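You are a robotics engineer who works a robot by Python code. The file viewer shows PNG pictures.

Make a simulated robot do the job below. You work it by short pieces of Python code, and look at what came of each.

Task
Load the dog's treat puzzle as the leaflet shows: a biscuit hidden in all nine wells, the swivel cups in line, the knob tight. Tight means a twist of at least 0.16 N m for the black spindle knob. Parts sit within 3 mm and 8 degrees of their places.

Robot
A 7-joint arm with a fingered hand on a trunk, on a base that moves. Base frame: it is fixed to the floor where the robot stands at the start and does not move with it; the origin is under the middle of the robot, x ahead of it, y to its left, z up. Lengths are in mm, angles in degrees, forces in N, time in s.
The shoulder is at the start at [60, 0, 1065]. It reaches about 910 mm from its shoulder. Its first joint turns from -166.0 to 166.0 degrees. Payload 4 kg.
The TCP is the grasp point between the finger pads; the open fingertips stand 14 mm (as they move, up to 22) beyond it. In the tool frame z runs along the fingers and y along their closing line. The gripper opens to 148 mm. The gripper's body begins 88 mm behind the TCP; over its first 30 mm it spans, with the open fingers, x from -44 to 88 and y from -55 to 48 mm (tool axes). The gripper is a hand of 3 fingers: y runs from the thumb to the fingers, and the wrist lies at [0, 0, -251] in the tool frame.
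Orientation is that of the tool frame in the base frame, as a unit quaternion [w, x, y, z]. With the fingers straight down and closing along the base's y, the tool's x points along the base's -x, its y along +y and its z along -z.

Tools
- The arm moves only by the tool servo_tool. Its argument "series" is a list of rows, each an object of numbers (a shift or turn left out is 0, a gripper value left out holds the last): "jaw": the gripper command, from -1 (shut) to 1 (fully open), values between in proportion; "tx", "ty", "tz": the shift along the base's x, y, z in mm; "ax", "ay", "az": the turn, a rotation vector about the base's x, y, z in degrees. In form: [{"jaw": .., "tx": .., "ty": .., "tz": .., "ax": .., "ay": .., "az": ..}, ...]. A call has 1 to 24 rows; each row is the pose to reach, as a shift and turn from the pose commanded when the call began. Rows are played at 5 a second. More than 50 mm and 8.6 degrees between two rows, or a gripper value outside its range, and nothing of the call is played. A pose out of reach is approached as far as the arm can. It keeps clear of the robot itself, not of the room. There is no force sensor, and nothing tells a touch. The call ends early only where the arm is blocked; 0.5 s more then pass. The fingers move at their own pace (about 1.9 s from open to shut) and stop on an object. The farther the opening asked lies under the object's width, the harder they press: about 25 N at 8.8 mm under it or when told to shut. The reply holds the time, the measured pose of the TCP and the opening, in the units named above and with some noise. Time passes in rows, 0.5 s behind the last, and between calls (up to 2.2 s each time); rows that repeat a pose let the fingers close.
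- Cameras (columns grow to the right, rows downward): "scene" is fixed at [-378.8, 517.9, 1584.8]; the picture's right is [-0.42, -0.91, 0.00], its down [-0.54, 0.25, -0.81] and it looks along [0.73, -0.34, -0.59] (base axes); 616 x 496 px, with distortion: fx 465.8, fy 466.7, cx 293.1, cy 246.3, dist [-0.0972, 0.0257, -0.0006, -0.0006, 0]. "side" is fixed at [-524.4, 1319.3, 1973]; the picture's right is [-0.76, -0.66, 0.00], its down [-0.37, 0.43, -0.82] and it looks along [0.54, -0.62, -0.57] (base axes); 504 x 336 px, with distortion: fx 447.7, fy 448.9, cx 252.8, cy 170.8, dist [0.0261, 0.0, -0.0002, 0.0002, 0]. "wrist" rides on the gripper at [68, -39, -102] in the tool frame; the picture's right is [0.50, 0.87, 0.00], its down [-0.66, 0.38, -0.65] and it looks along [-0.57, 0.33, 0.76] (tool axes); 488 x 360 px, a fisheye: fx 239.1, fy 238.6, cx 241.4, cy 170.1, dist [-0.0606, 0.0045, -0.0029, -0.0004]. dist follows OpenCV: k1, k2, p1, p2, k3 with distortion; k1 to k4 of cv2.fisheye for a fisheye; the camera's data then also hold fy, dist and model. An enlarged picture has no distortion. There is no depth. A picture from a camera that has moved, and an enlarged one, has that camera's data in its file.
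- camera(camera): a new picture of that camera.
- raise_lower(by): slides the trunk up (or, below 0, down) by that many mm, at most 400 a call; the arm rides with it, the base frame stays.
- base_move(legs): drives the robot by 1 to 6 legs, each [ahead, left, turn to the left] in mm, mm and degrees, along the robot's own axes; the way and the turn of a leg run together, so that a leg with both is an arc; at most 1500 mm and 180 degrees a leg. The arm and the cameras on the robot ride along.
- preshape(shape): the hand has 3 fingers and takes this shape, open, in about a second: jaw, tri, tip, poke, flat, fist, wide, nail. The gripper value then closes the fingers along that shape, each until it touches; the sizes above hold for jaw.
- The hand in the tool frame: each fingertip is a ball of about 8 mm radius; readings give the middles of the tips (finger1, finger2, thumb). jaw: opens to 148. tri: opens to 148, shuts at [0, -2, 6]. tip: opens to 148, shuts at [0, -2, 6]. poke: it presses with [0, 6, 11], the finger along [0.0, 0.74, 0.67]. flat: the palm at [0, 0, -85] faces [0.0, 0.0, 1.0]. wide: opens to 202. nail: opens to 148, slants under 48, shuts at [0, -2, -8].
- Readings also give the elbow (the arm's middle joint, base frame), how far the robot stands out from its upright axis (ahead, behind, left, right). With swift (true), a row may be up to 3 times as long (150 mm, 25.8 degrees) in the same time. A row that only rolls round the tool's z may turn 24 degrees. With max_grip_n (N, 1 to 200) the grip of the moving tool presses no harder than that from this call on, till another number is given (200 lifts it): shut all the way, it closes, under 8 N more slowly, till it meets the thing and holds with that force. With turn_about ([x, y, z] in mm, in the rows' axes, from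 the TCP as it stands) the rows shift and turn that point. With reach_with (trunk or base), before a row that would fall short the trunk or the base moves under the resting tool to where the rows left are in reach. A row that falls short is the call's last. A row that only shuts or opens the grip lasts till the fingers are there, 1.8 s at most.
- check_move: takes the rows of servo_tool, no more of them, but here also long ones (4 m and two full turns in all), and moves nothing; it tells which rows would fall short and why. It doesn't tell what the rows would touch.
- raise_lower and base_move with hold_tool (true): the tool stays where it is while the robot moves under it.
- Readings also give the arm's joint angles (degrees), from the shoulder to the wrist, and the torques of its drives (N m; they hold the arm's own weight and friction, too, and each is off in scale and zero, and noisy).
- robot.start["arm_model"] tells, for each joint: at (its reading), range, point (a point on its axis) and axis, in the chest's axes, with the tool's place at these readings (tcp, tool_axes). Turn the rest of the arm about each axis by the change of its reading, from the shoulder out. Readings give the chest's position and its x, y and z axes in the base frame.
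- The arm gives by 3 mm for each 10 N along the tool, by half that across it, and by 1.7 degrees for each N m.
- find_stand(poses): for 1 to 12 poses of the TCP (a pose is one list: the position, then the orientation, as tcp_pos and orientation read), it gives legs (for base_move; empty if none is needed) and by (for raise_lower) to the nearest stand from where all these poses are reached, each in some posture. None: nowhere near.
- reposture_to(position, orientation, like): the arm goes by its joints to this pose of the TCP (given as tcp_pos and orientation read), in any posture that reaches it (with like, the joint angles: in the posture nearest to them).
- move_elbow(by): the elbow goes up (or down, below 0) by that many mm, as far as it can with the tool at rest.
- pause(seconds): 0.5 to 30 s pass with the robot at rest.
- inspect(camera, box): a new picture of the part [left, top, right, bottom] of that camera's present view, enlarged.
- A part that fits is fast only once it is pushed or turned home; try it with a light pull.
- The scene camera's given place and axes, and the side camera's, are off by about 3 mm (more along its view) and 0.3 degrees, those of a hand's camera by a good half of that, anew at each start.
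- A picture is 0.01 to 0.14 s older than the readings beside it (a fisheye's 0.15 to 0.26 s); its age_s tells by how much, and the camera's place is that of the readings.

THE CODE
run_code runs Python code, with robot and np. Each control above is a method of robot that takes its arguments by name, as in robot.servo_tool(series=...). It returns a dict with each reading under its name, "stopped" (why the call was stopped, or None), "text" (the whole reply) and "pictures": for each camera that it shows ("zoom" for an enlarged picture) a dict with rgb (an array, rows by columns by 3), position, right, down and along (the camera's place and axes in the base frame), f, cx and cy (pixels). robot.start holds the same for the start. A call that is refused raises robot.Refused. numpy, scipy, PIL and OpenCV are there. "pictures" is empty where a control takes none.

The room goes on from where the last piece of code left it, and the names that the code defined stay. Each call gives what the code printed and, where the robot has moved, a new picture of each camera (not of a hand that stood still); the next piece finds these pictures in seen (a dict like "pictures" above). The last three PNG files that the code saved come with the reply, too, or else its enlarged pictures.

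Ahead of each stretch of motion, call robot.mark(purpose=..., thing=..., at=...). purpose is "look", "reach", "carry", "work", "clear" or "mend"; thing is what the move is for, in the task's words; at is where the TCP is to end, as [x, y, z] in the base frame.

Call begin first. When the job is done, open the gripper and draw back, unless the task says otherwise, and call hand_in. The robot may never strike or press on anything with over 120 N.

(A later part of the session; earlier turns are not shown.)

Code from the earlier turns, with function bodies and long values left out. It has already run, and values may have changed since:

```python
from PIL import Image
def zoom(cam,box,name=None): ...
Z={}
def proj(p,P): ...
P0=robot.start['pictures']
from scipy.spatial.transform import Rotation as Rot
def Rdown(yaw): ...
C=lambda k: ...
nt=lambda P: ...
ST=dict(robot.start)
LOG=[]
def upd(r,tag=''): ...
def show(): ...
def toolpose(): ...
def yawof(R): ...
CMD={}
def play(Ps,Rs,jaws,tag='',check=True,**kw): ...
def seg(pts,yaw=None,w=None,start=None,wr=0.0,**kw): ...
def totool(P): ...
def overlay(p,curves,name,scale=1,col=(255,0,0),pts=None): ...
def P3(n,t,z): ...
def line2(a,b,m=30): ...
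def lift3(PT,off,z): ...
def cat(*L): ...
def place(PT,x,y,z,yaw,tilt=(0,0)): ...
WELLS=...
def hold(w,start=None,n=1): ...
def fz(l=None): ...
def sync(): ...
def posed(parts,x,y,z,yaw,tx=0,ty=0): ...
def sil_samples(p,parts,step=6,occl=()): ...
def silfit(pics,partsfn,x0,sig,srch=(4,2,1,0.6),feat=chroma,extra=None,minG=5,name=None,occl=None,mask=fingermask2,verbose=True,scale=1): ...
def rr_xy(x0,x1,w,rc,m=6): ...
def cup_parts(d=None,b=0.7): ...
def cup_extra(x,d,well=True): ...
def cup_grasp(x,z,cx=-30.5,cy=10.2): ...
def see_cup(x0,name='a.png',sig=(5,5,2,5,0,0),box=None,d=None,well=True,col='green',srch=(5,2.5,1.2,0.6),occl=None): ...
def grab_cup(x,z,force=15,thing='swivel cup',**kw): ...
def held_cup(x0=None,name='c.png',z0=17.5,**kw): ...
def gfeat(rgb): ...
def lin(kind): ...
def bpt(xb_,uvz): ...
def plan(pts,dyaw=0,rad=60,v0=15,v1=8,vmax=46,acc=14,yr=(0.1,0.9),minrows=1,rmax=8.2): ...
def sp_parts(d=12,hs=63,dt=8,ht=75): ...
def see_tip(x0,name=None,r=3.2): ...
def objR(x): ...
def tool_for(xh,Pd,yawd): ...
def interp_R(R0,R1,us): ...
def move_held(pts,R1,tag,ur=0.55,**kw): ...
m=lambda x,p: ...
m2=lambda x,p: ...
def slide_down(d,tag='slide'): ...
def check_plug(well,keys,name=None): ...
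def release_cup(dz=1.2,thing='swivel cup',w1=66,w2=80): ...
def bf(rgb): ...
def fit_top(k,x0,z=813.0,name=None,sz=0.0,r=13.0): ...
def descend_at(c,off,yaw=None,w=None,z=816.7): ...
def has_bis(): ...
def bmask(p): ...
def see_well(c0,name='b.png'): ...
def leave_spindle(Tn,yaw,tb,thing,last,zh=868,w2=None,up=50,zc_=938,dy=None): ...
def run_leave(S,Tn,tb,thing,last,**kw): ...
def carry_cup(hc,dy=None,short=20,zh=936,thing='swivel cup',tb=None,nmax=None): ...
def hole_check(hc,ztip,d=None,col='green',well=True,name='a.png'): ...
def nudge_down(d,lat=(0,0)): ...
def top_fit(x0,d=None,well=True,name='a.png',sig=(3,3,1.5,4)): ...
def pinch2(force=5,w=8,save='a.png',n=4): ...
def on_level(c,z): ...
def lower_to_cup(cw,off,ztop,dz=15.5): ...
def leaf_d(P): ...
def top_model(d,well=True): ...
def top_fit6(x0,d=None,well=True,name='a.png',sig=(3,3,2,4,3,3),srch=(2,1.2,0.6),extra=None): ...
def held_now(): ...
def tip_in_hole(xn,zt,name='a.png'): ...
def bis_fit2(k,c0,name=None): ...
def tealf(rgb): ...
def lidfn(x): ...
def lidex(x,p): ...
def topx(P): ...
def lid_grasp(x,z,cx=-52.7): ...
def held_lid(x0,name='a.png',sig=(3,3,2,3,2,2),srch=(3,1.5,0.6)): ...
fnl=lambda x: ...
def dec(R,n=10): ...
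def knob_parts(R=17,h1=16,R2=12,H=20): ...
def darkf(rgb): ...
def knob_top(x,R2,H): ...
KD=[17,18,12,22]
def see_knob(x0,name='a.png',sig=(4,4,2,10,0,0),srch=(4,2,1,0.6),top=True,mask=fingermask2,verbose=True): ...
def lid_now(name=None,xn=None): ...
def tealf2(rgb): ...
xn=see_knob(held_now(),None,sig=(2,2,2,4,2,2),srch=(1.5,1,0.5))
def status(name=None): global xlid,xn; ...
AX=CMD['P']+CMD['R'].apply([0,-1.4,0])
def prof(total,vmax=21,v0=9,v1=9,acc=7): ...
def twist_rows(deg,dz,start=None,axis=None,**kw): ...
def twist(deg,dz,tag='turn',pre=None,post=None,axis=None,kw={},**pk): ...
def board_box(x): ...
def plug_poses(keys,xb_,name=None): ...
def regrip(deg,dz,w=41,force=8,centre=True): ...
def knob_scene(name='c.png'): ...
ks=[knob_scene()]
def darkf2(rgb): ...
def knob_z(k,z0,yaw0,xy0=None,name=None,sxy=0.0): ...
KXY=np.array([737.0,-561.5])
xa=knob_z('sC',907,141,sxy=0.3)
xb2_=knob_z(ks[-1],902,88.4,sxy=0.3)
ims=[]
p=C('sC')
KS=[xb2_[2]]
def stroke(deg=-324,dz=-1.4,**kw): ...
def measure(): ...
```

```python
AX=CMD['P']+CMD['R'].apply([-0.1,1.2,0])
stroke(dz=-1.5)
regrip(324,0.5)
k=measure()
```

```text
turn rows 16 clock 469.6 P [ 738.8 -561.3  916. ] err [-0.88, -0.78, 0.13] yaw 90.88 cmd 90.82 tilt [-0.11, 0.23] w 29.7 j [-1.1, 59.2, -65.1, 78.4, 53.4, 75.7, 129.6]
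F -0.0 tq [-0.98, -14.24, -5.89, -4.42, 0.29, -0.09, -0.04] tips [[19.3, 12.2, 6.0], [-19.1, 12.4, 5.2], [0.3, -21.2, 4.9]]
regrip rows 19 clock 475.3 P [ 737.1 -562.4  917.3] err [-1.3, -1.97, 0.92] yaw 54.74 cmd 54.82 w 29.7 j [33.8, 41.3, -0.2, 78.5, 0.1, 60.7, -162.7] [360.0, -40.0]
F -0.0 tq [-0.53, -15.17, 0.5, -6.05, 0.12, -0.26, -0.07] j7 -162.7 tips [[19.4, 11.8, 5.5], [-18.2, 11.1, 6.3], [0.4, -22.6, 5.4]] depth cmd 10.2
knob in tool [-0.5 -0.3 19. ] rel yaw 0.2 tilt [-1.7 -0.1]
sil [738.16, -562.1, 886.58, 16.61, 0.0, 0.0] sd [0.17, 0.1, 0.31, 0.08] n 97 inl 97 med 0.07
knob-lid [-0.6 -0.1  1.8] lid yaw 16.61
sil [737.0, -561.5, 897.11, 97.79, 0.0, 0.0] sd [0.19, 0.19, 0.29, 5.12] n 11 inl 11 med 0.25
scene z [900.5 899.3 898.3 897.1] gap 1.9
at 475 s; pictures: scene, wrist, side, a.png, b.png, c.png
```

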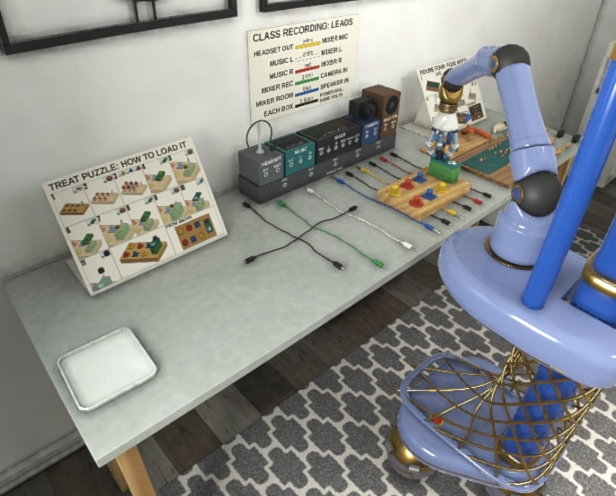

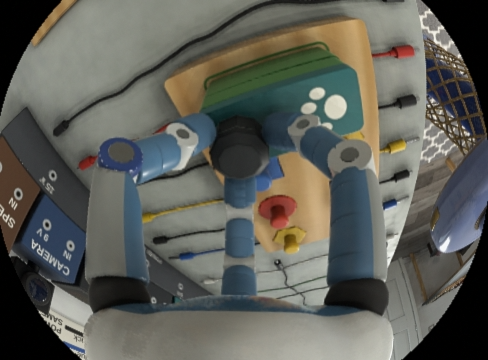

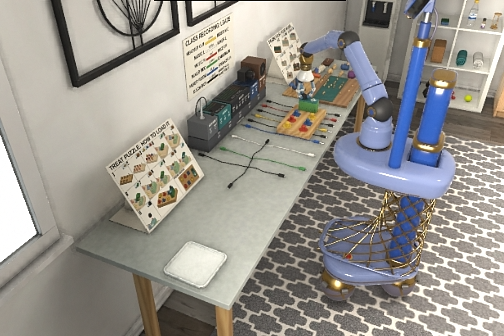

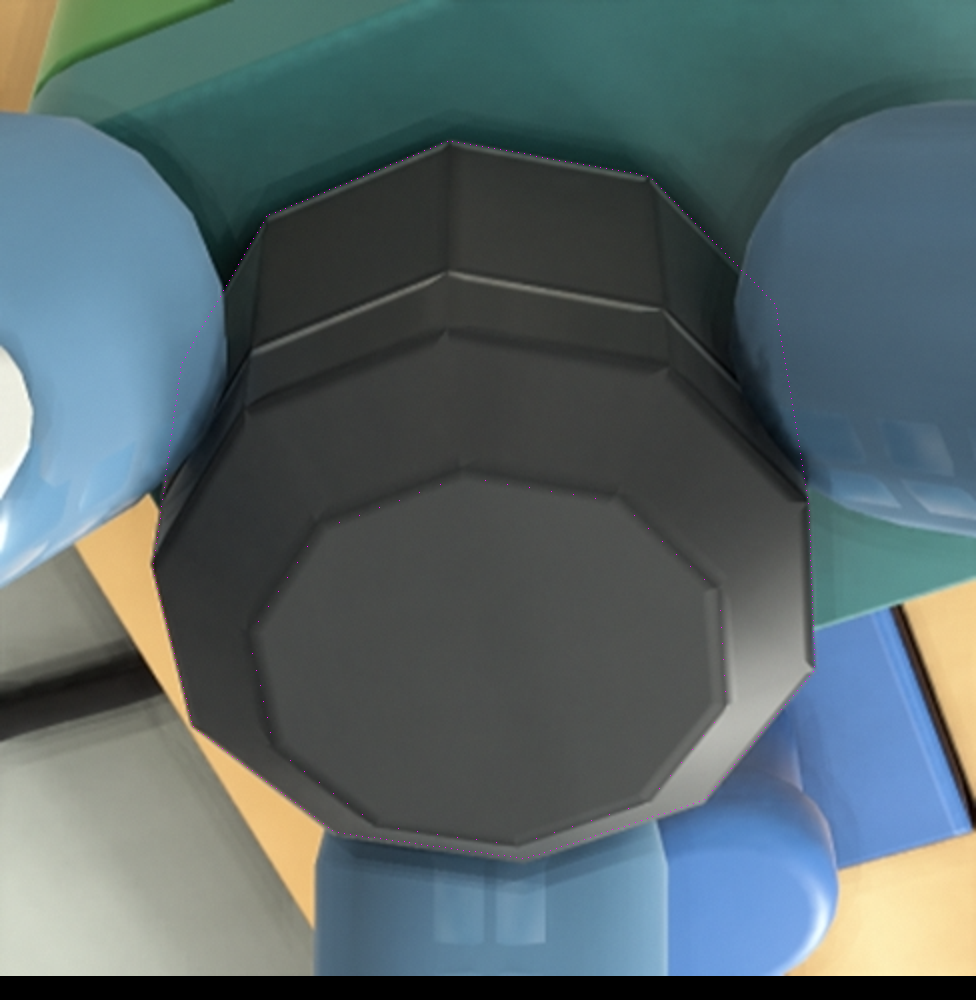

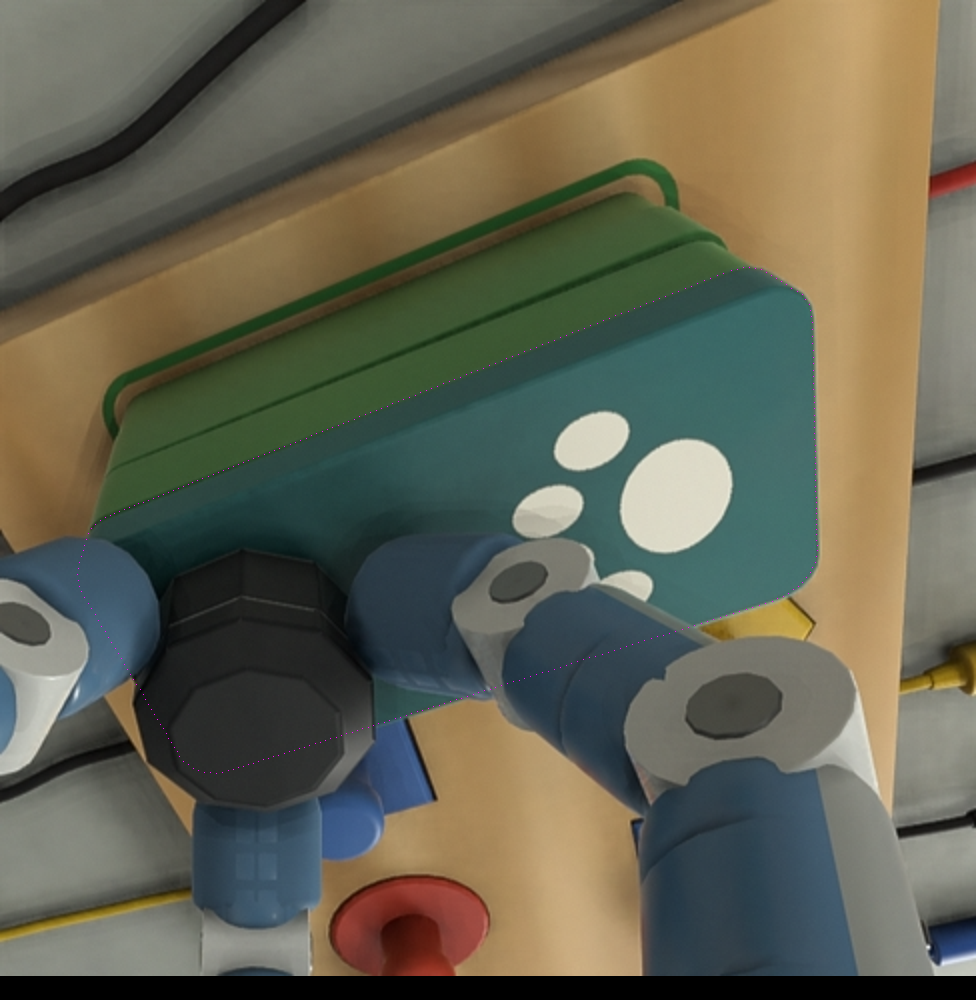

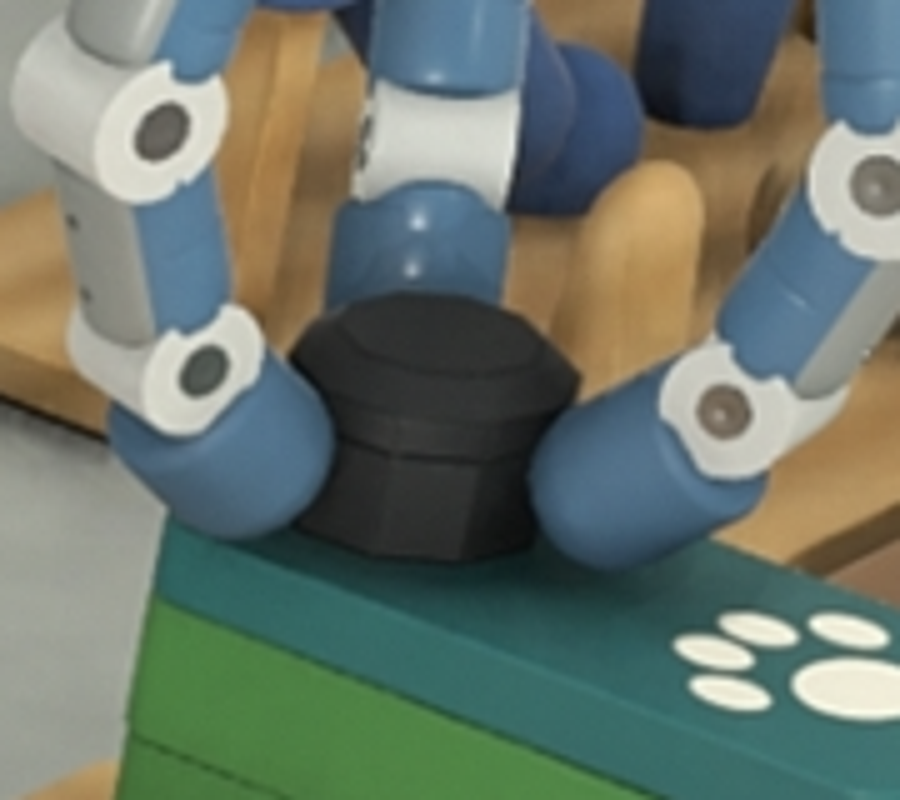

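```python
HR=Rdown(0).inv()*Rot.from_euler('z',36.0,degrees=True);HX=np.array([-0.5,-0.3,19.0])
def relyaw():
    x=see_knob(held_now(),None,sig=(2,2,2,10,2,2),srch=(3,2,1.2,0.6),verbose=False);return (x[3]-yawof(ST['R'])+18)%36-18,np.round(totool(x[:3]),1)
done=0
robot.mark(purpose='work',thing='black spindle knob',at=[float(AX[0]),float(AX[1]),float(CMD['P'][2]-1.2)])
for d in (108,72,72,72):
    twist(-d,-d/360*1.5,vmax=20,v0=12,v1=7,acc=7);done+=d
    ry,kt=relyaw();tq=ST['joint torques'][6];print('   turned',done,'tq7',tq,'rel yaw %.1f'%ry,kt,'F',round(fz(),1),ST['joint torques'])
    if tq>0.04 or abs(ry)>4: break
```

```text
turn rows 7 clock 477.1 P [ 737.8 -560.6  915.7] err [-0.66, -0.15, -0.26] yaw -53.13 cmd -53.18 tilt [0.52, -0.13] w 29.7 j [19.2, 42.9, -23.7, 79.5, 18.7, 61.3, -67.1]
   turned 108 tq7 0.01 rel yaw 3.7 [-0.8 -0.4 18.2] F -1.1 [-1.11, -14.95, -2.16, -6.89, 0.16, -0.18, 0.01]
turn rows 5 clock 478.6 P [ 738.1 -560.8  916. ] err [-0.31, -0.35, 0.39] yaw -125.01 cmd -125.18 tilt [0.25, -0.14] w 28.3 j [10.1, 46.9, -39.3, 79.3, 31.0, 64.6, -2.9]
   turned 180 tq7 0.2 rel yaw -14.2 [-1.4 -0.7 18.1] F 0.2 [0.23, -14.67, -3.43, -4.97, 0.08, -0.23, 0.2]
at 479 s; pictures: scene, wrist, side, 1263_zoom.png, 1267_zoom.png
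```

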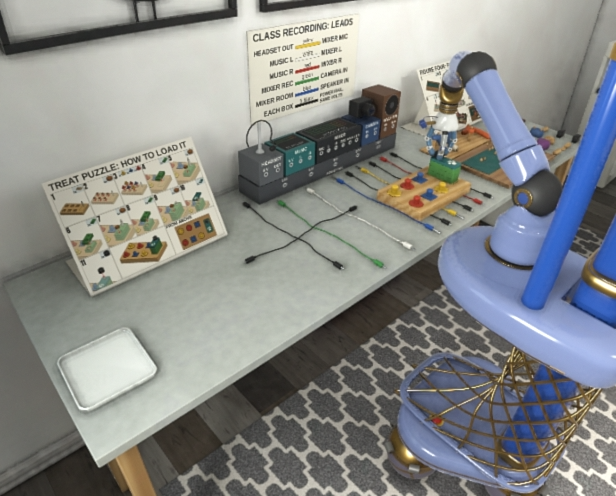

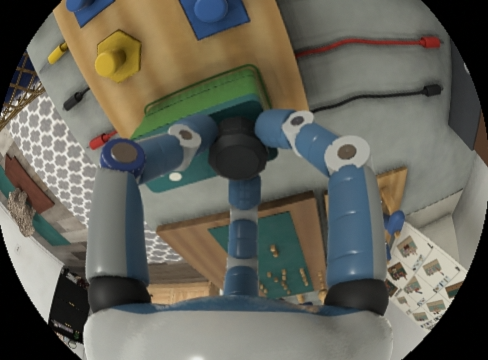

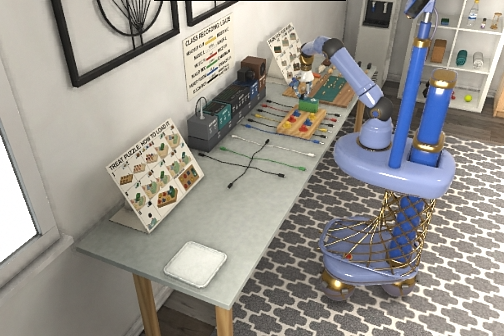

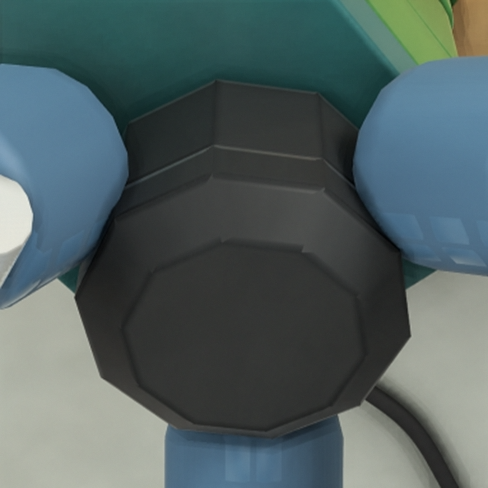

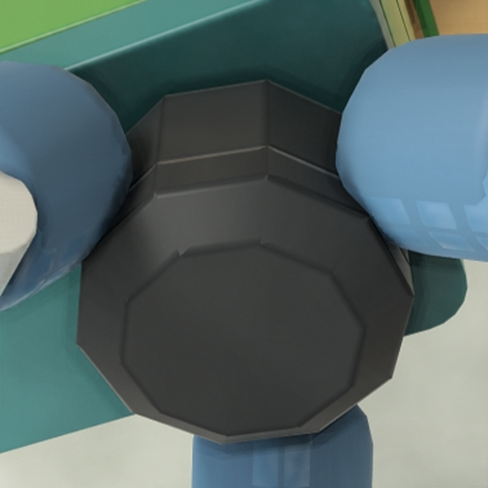

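```python
base=[(tag,l['joint torques'][6],l['joint angles'][6]) for tag,l in LOG[-70:] if 'joint torques' in l]
print(base)
b=np.array([x[1] for x in base[:-2]]);print('baseline',b.mean(),b.std())
r=robot.check_move(series=[dict(az=-1.0)]);print([k for k in r if k not in('pictures',)],r.get('joint torques'))
print(ST['fingertips'])
k=knob_scene();x=knob_z(k,KS[-1]-0.5,yawof(ST['R'])-14.2,sxy=0.2);print('scene z',x[2],'gap %.1f'%(5.3+x[2]-KS[0]))
Image.fromarray(Z[k]['rgb']).save('a.png')
a=Z['sC']['rgb'].astype(int);b_=Z[k]['rgb'].astype(int)
Image.fromarray(np.clip(np.abs(a-b_)*3,0,255).astype(np.uint8)).save('b.png')
```

```text
[('release', -0.06, 23.1), ('rise+swing', -0.09, 101.5), ('drive', -0.04, 101.4), ('settle', -0.04, 101.6), ('down', -0.03, 99.7), ('pinch', -0.03, 99.8), ('lift', -0.01, 101.2), ('swing', -0.09, 42.3), ('drive', -0.06, 42.3), ('settle', -0.04, 42.5), ('to well', -0.11, 42.7), ('release', -0.06, 42.7), ('rise+swing', -0.08, 109.1), ('drive', -0.1, 109.0), ('settle', -0.04, 109.2), ('grab', -0.05, 108.3), ('carry', -0.02, 25.0), ('drive', -0.06, 25.0), ('settle', -0.07, 25.3), ('over spindle', -0.1, 27.4), ('over shoulder', -0.02, 27.2), ('slide', -0.09, 26.3), ('release', -0.06, 26.3), ('rise+swing', -0.11, 60.4), ('drive', -0.09, 60.4), ('settle', -0.04, 60.6), ('touch', -0.07, 58.6), ('slide out', -0.06, 56.4), ('thumb behind', -0.09, 57.6), ('push out', -0.1, 57.1), ('pinch', -0.11, 57.0), ('lift', -0.02, 58.2), ('swing', -0.02, -55.0), ('drive', -0.09, -54.9), ('settle', -0.05, -54.7), ('to well', -0.06, -54.6), ('release', -0.06, -54.6), ('rise+swing', -0.11, -6.4), ('drive', -0.1, -6.5), ('settle', -0.03, -6.4), ('down', -0.07, -7.1), ('grip', -0.06, -7.1), ('lift', -0.04, -6.7), ('carry', -0.03, 55.9), ('drive', -0.03, 56.1), ('settle',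 -0.04, 56.4), ('over spindle', -0.08, 47.9), ('over shoulder', -0.07, 47.6), ('slide', -0.09, 47.1), ('release', -0.06, 47.7), ('rise+swing', -0.02, 8.7), ('drive', -0.06, 8.8), ('settle', -0.06, 8.9), ('grab', -0.06, 8.7), ('carry', -0.01, -143.6), ('drive', -0.01, -143.4), ('settle', -0.06, -143.3), ('onto tip', -0.03, -145.7), ('feel', -0.05, -145.7), ('feel', -0.06, -145.6), ('turn', -0.02, 128.8), ('regrip', -0.04, -162.3), ('turn', -0.01, 130.0), ('regrip', -0.05, -162.3), ('turn', -0.07, 129.8), ('regrip', -0.06, -162.9), ('turn', -0.04, 129.6), ('regrip', -0.07, -162.7), ('turn', 0.01, -67.1), ('turn', 0.2, -2.9)]
baseline -0.057499999999999996 0.027832217894756008
['stopped', 'text', 'every row is in reach', 'fingertips at the last pose, as now bent (base frame)'] None
[[20.8, 6.6, 5.3], [-17.2, 14.3, 4.8], [-0.1, -22.2, 6.7]]
sil [736.99, -561.51, 896.77, -143.7, 0.0, 0.0] sd [0.18, 0.18, 0.33, 3.66] n 16 inl 16 med 0.24
scene z 896.767133611896 gap 1.6
at 479 s; pictures: scene, wrist, side, a.png, b.png
```

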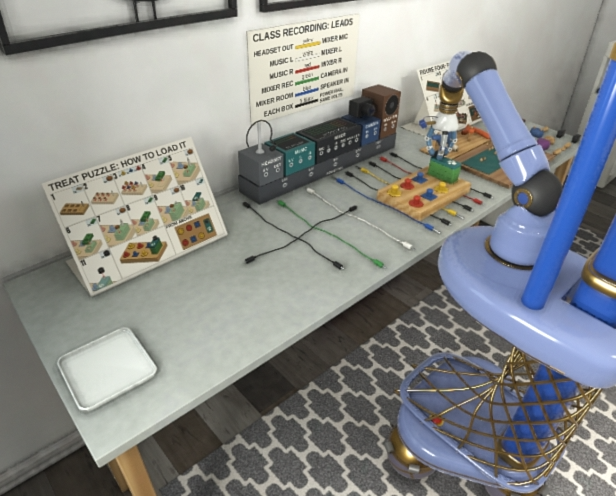

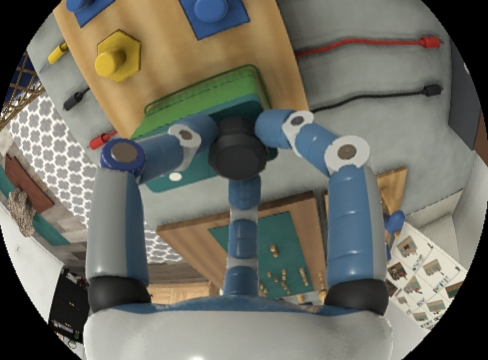

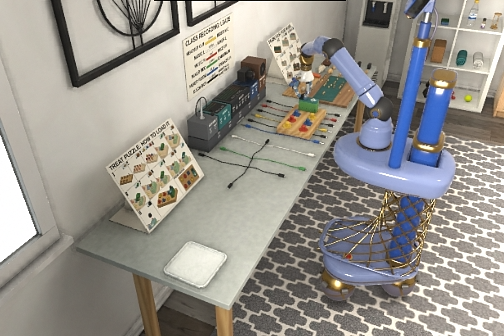

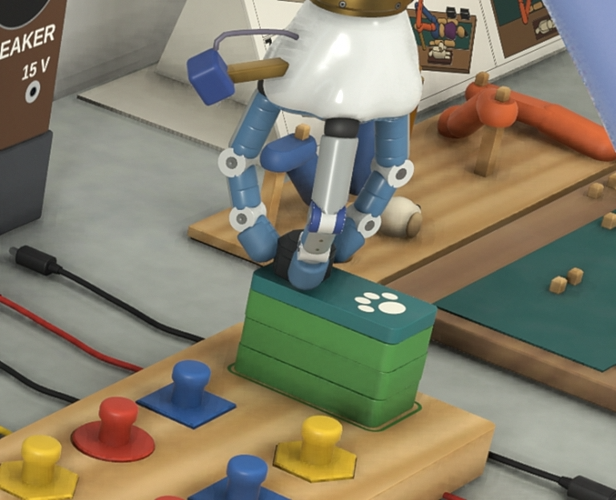

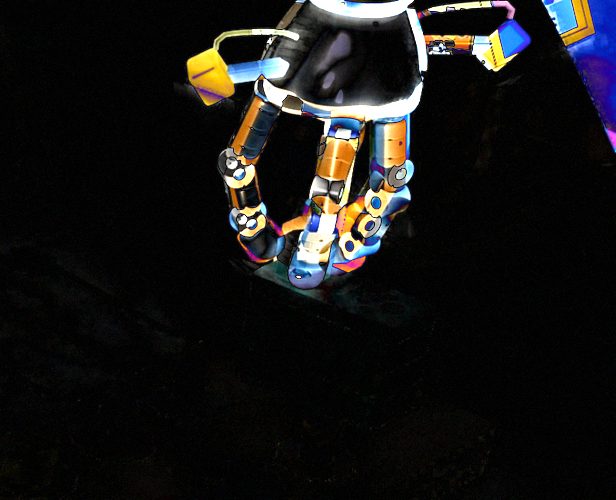

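```python
tq=[ST['joint torques'][6]]
for i in range(2):
    upd(robot.pause(seconds=0.5),'hold');tq.append(ST['joint torques'][6])
P,R=toolpose();print(tq,'net',np.mean(tq)+0.05,'yaw',yawof(R),yawof(CMD['R']),ST['fingertips'],relyaw())
```

```text
[0.2, 0.2, 0.22] net 0.25666666666666665 yaw -124.64262747104067 -125.17842652450327 [[18.1, 7.9, 5.8], [-17.2, 14.3, 4.8], [-0.1, -22.2, 6.7]] (np.float64(-14.467006793150404), array([-1.7, -0.5, 18.1]))
at 480 s; pictures: scene, wrist, side, 1275_zoom.png
```

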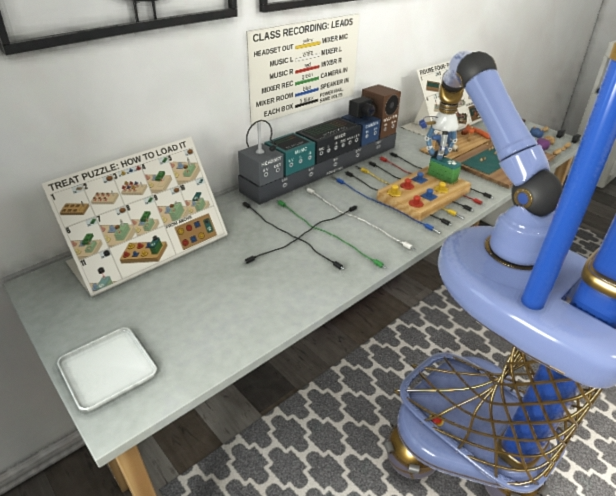

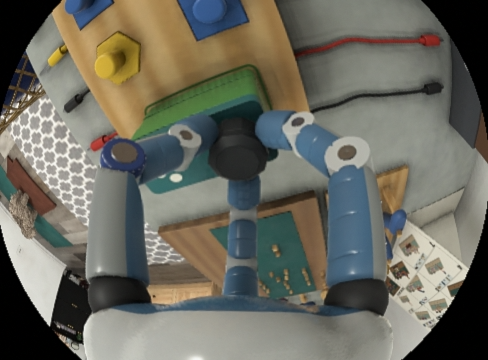

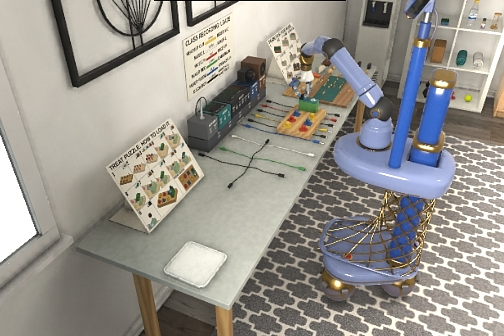

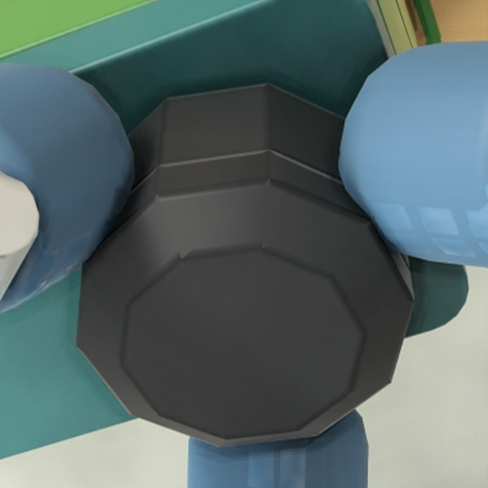

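```python
ky0=(yawof(ST['R'])-14.47)%36
robot.mark(purpose='clear',thing='black spindle knob',at=[float(a) for a in CMD['P']])
play(*hold(46,n=1),tag='release',max_grip_n=200);ry,kt=relyaw();print('knob yaw before %.1f after %.1f'%(ky0,(yawof(ST['R'])+ry)%36),kt,'tq7',ST['joint torques'][6])
n0,t0=nt(CMD['P']);z0=CMD['P'][2]
Tf=P3(400,-545,1010)
robot.mark(purpose='clear',thing='treat puzzle',at=[float(a) for a in Tf])
S=seg([P3(n0,t0,z0+45),Tf],yaw=-110,rad=25,v0=9,v1=8,acc=11,yr=(0.3,1.0))
S=(S[0],S[1],[1.0 if i>=3 else None for i in range(len(S[0]))])
print(np.round([np.r_[nt(p),p[2]] for p in S[0]],0).tolist())
play(*S,tag='draw back');show()
Z['fS']=zoom('scene',[368,140,478,230],'a.png');Z['fD']=zoom('side',[265,85,340,145],'b.png')
```

```text
release rows 1 clock 480.8 P [ 739.4 -562.7  916. ] err [0.93, -2.22, 0.39] yaw -125.21 tilt [0.26, -0.09] w 45.2 read-cam [0.2 2.  0.5]
knob yaw before 4.9 after 4.9 [-1.6 -0.5 18.2] tq7 -0.05
[[549.0, -747.0, 923.0], [549.0, -747.0, 941.0], [540.0, -735.0, 962.0], [519.0, -707.0, 970.0], [496.0, -675.0, 978.0], [473.0, -644.0, 986.0], [450.0, -612.0, 994.0], [429.0, -584.0, 1000.0], [414.0, -564.0, 1005.0], [404.0, -550.0, 1009.0], [400.0, -545.0, 1010.0]]
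draw back rows 11 clock 483.5 P [ 538.7 -410.3 1011.7] err [0.39, -1.34, 1.74] yaw -109.92 tilt [0.02, 0.15] w 147.2 read-cam [-2.3  0.5 -1.4]
t 483.5 tcp [536.4, -409.8, 1010.3] w 147.2 tips [[71.0, 41.3, 6.1], [-70.8, 41.0, 5.6], [-0.1, -81.8, 6.2]] 
 j [-28.6, -2.2, -46.5, 124.2, -2.0, 57.5, 19.1] tq [-0.26, -3.19, 0.53, -5.72, 0.02, 0.0, -0.03] 
 base [154.6, -411.9, 15.9] chest [160.6, -409.9, 1067.0] elbow [245.8, -401.4, 1400.0]
at 483 s; pictures: scene, wrist, side, a.png, b.png
```

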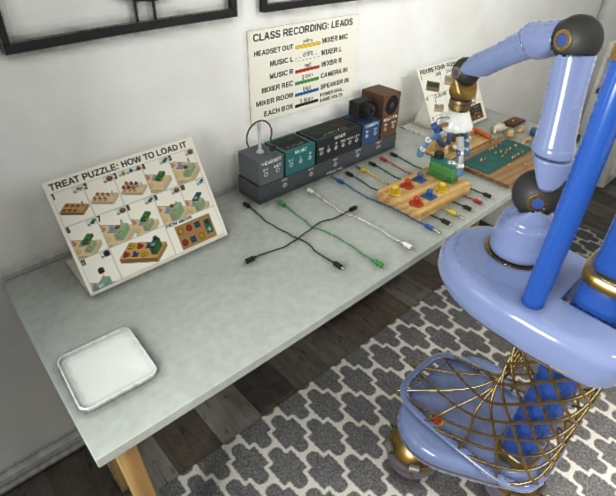

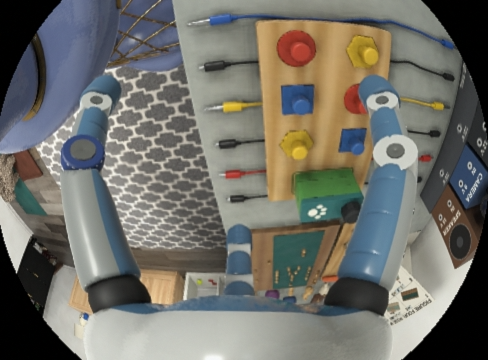

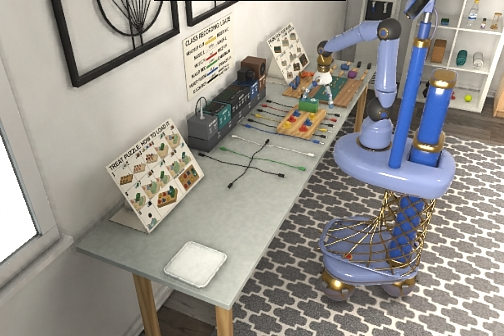

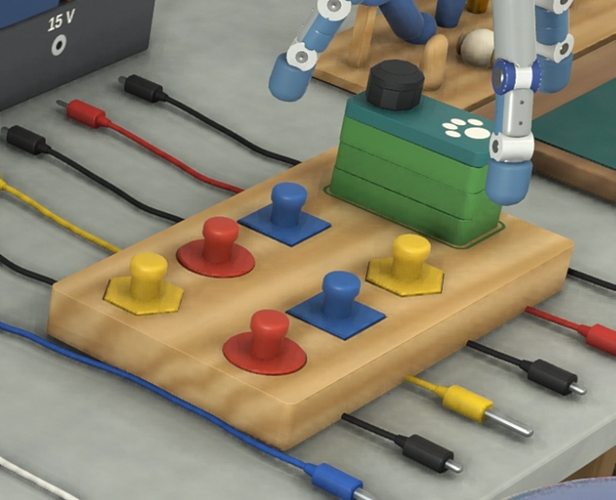

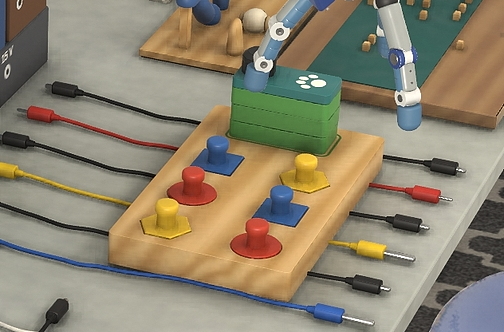

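```python
for w in WELLS: check_plug(w,['fS','fD'])
Z['fW']=zoom('wrist',[245,10,405,235],'a.png')
Z['fW2']=zoom('wrist',[282,158,372,232],'b.png')
xlid=lid_now(None,None);print('lid',xlid[:4])
s0=P0['scene']['rgb'].astype(int);s1=robot.camera(camera='scene')['pictures']['scene']['rgb'].astype(int)
d0=P0['side']['rgb'].astype(int);d1=robot.camera(camera='side')['pictures']['side']['rgb'].astype(int)
A=np.hstack([s0,np.clip(np.abs(s1-s0)*3,0,255)]).astype(np.uint8);B=np.hstack([d0,np.clip(np.abs(d1-d0)*3,0,255)]).astype(np.uint8)
B=np.pad(B,((0,0),(0,A.shape[1]-B.shape[1]),(0,0)));Image.fromarray(np.vstack([A,B])).save('c.png')
```

```text
hexA offset [ 0.5 -1.4 -8.2] yaw 0.2 tilt [-0.6 -0.5]
roundA offset [ 0.9 -1.5 -8.3] yaw 0.0 tilt [-0.2 -0.6]
sqA offset [ 0.4  0.2 -7.3] yaw -0.4 tilt [-0.5 -0.4]
roundB offset [ 1.  -0.6 -8.3] yaw 0.0 tilt [-0.2 -0.7]
sqB offset [ 0.4  0.4 -7.4] yaw -0.6 tilt [-0.2 -0. ]
hexB offset [ 1.4 -1.3 -8.2] yaw 0.3 tilt [-0.4 -0.2]
sil [736.15, -559.47, 889.96, 16.8, 0.0, 0.0] sd [0.31, 0.45, 0.44, 0.18] n 89 inl 84 med 0.37
lid [ 736.2 -559.5  890.    16.8]
at 483 s; pictures: a.png, b.png, c.png
```

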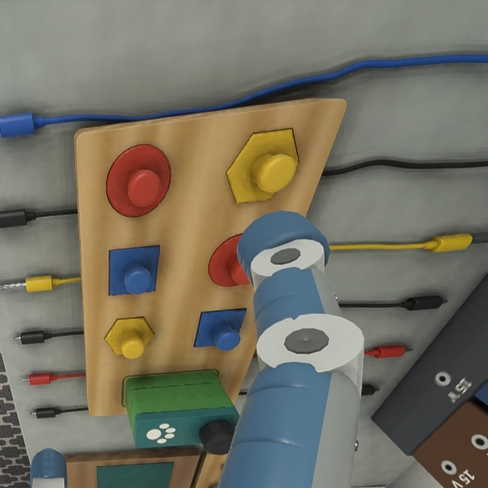

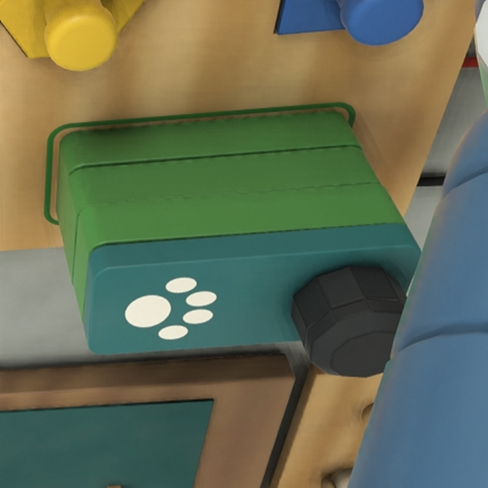

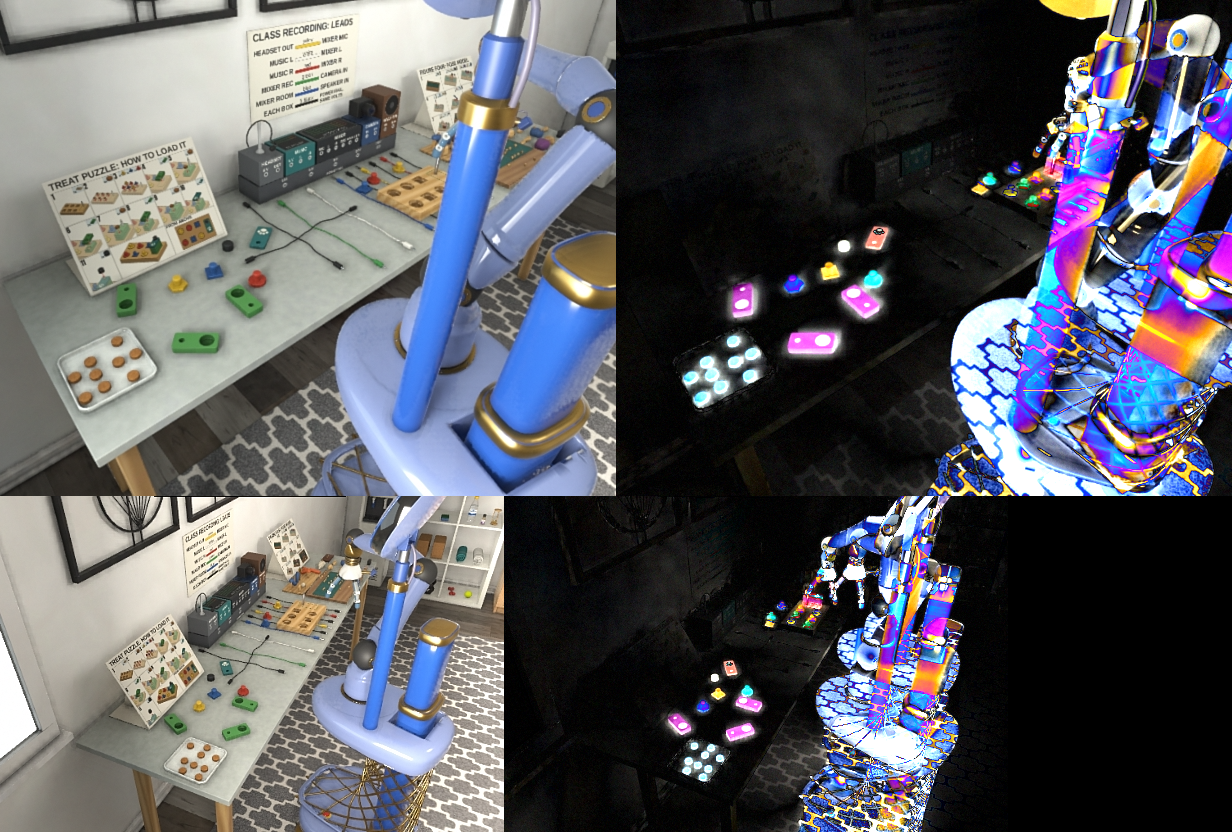

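Request:
hand_in()

```text
Handed in.
```

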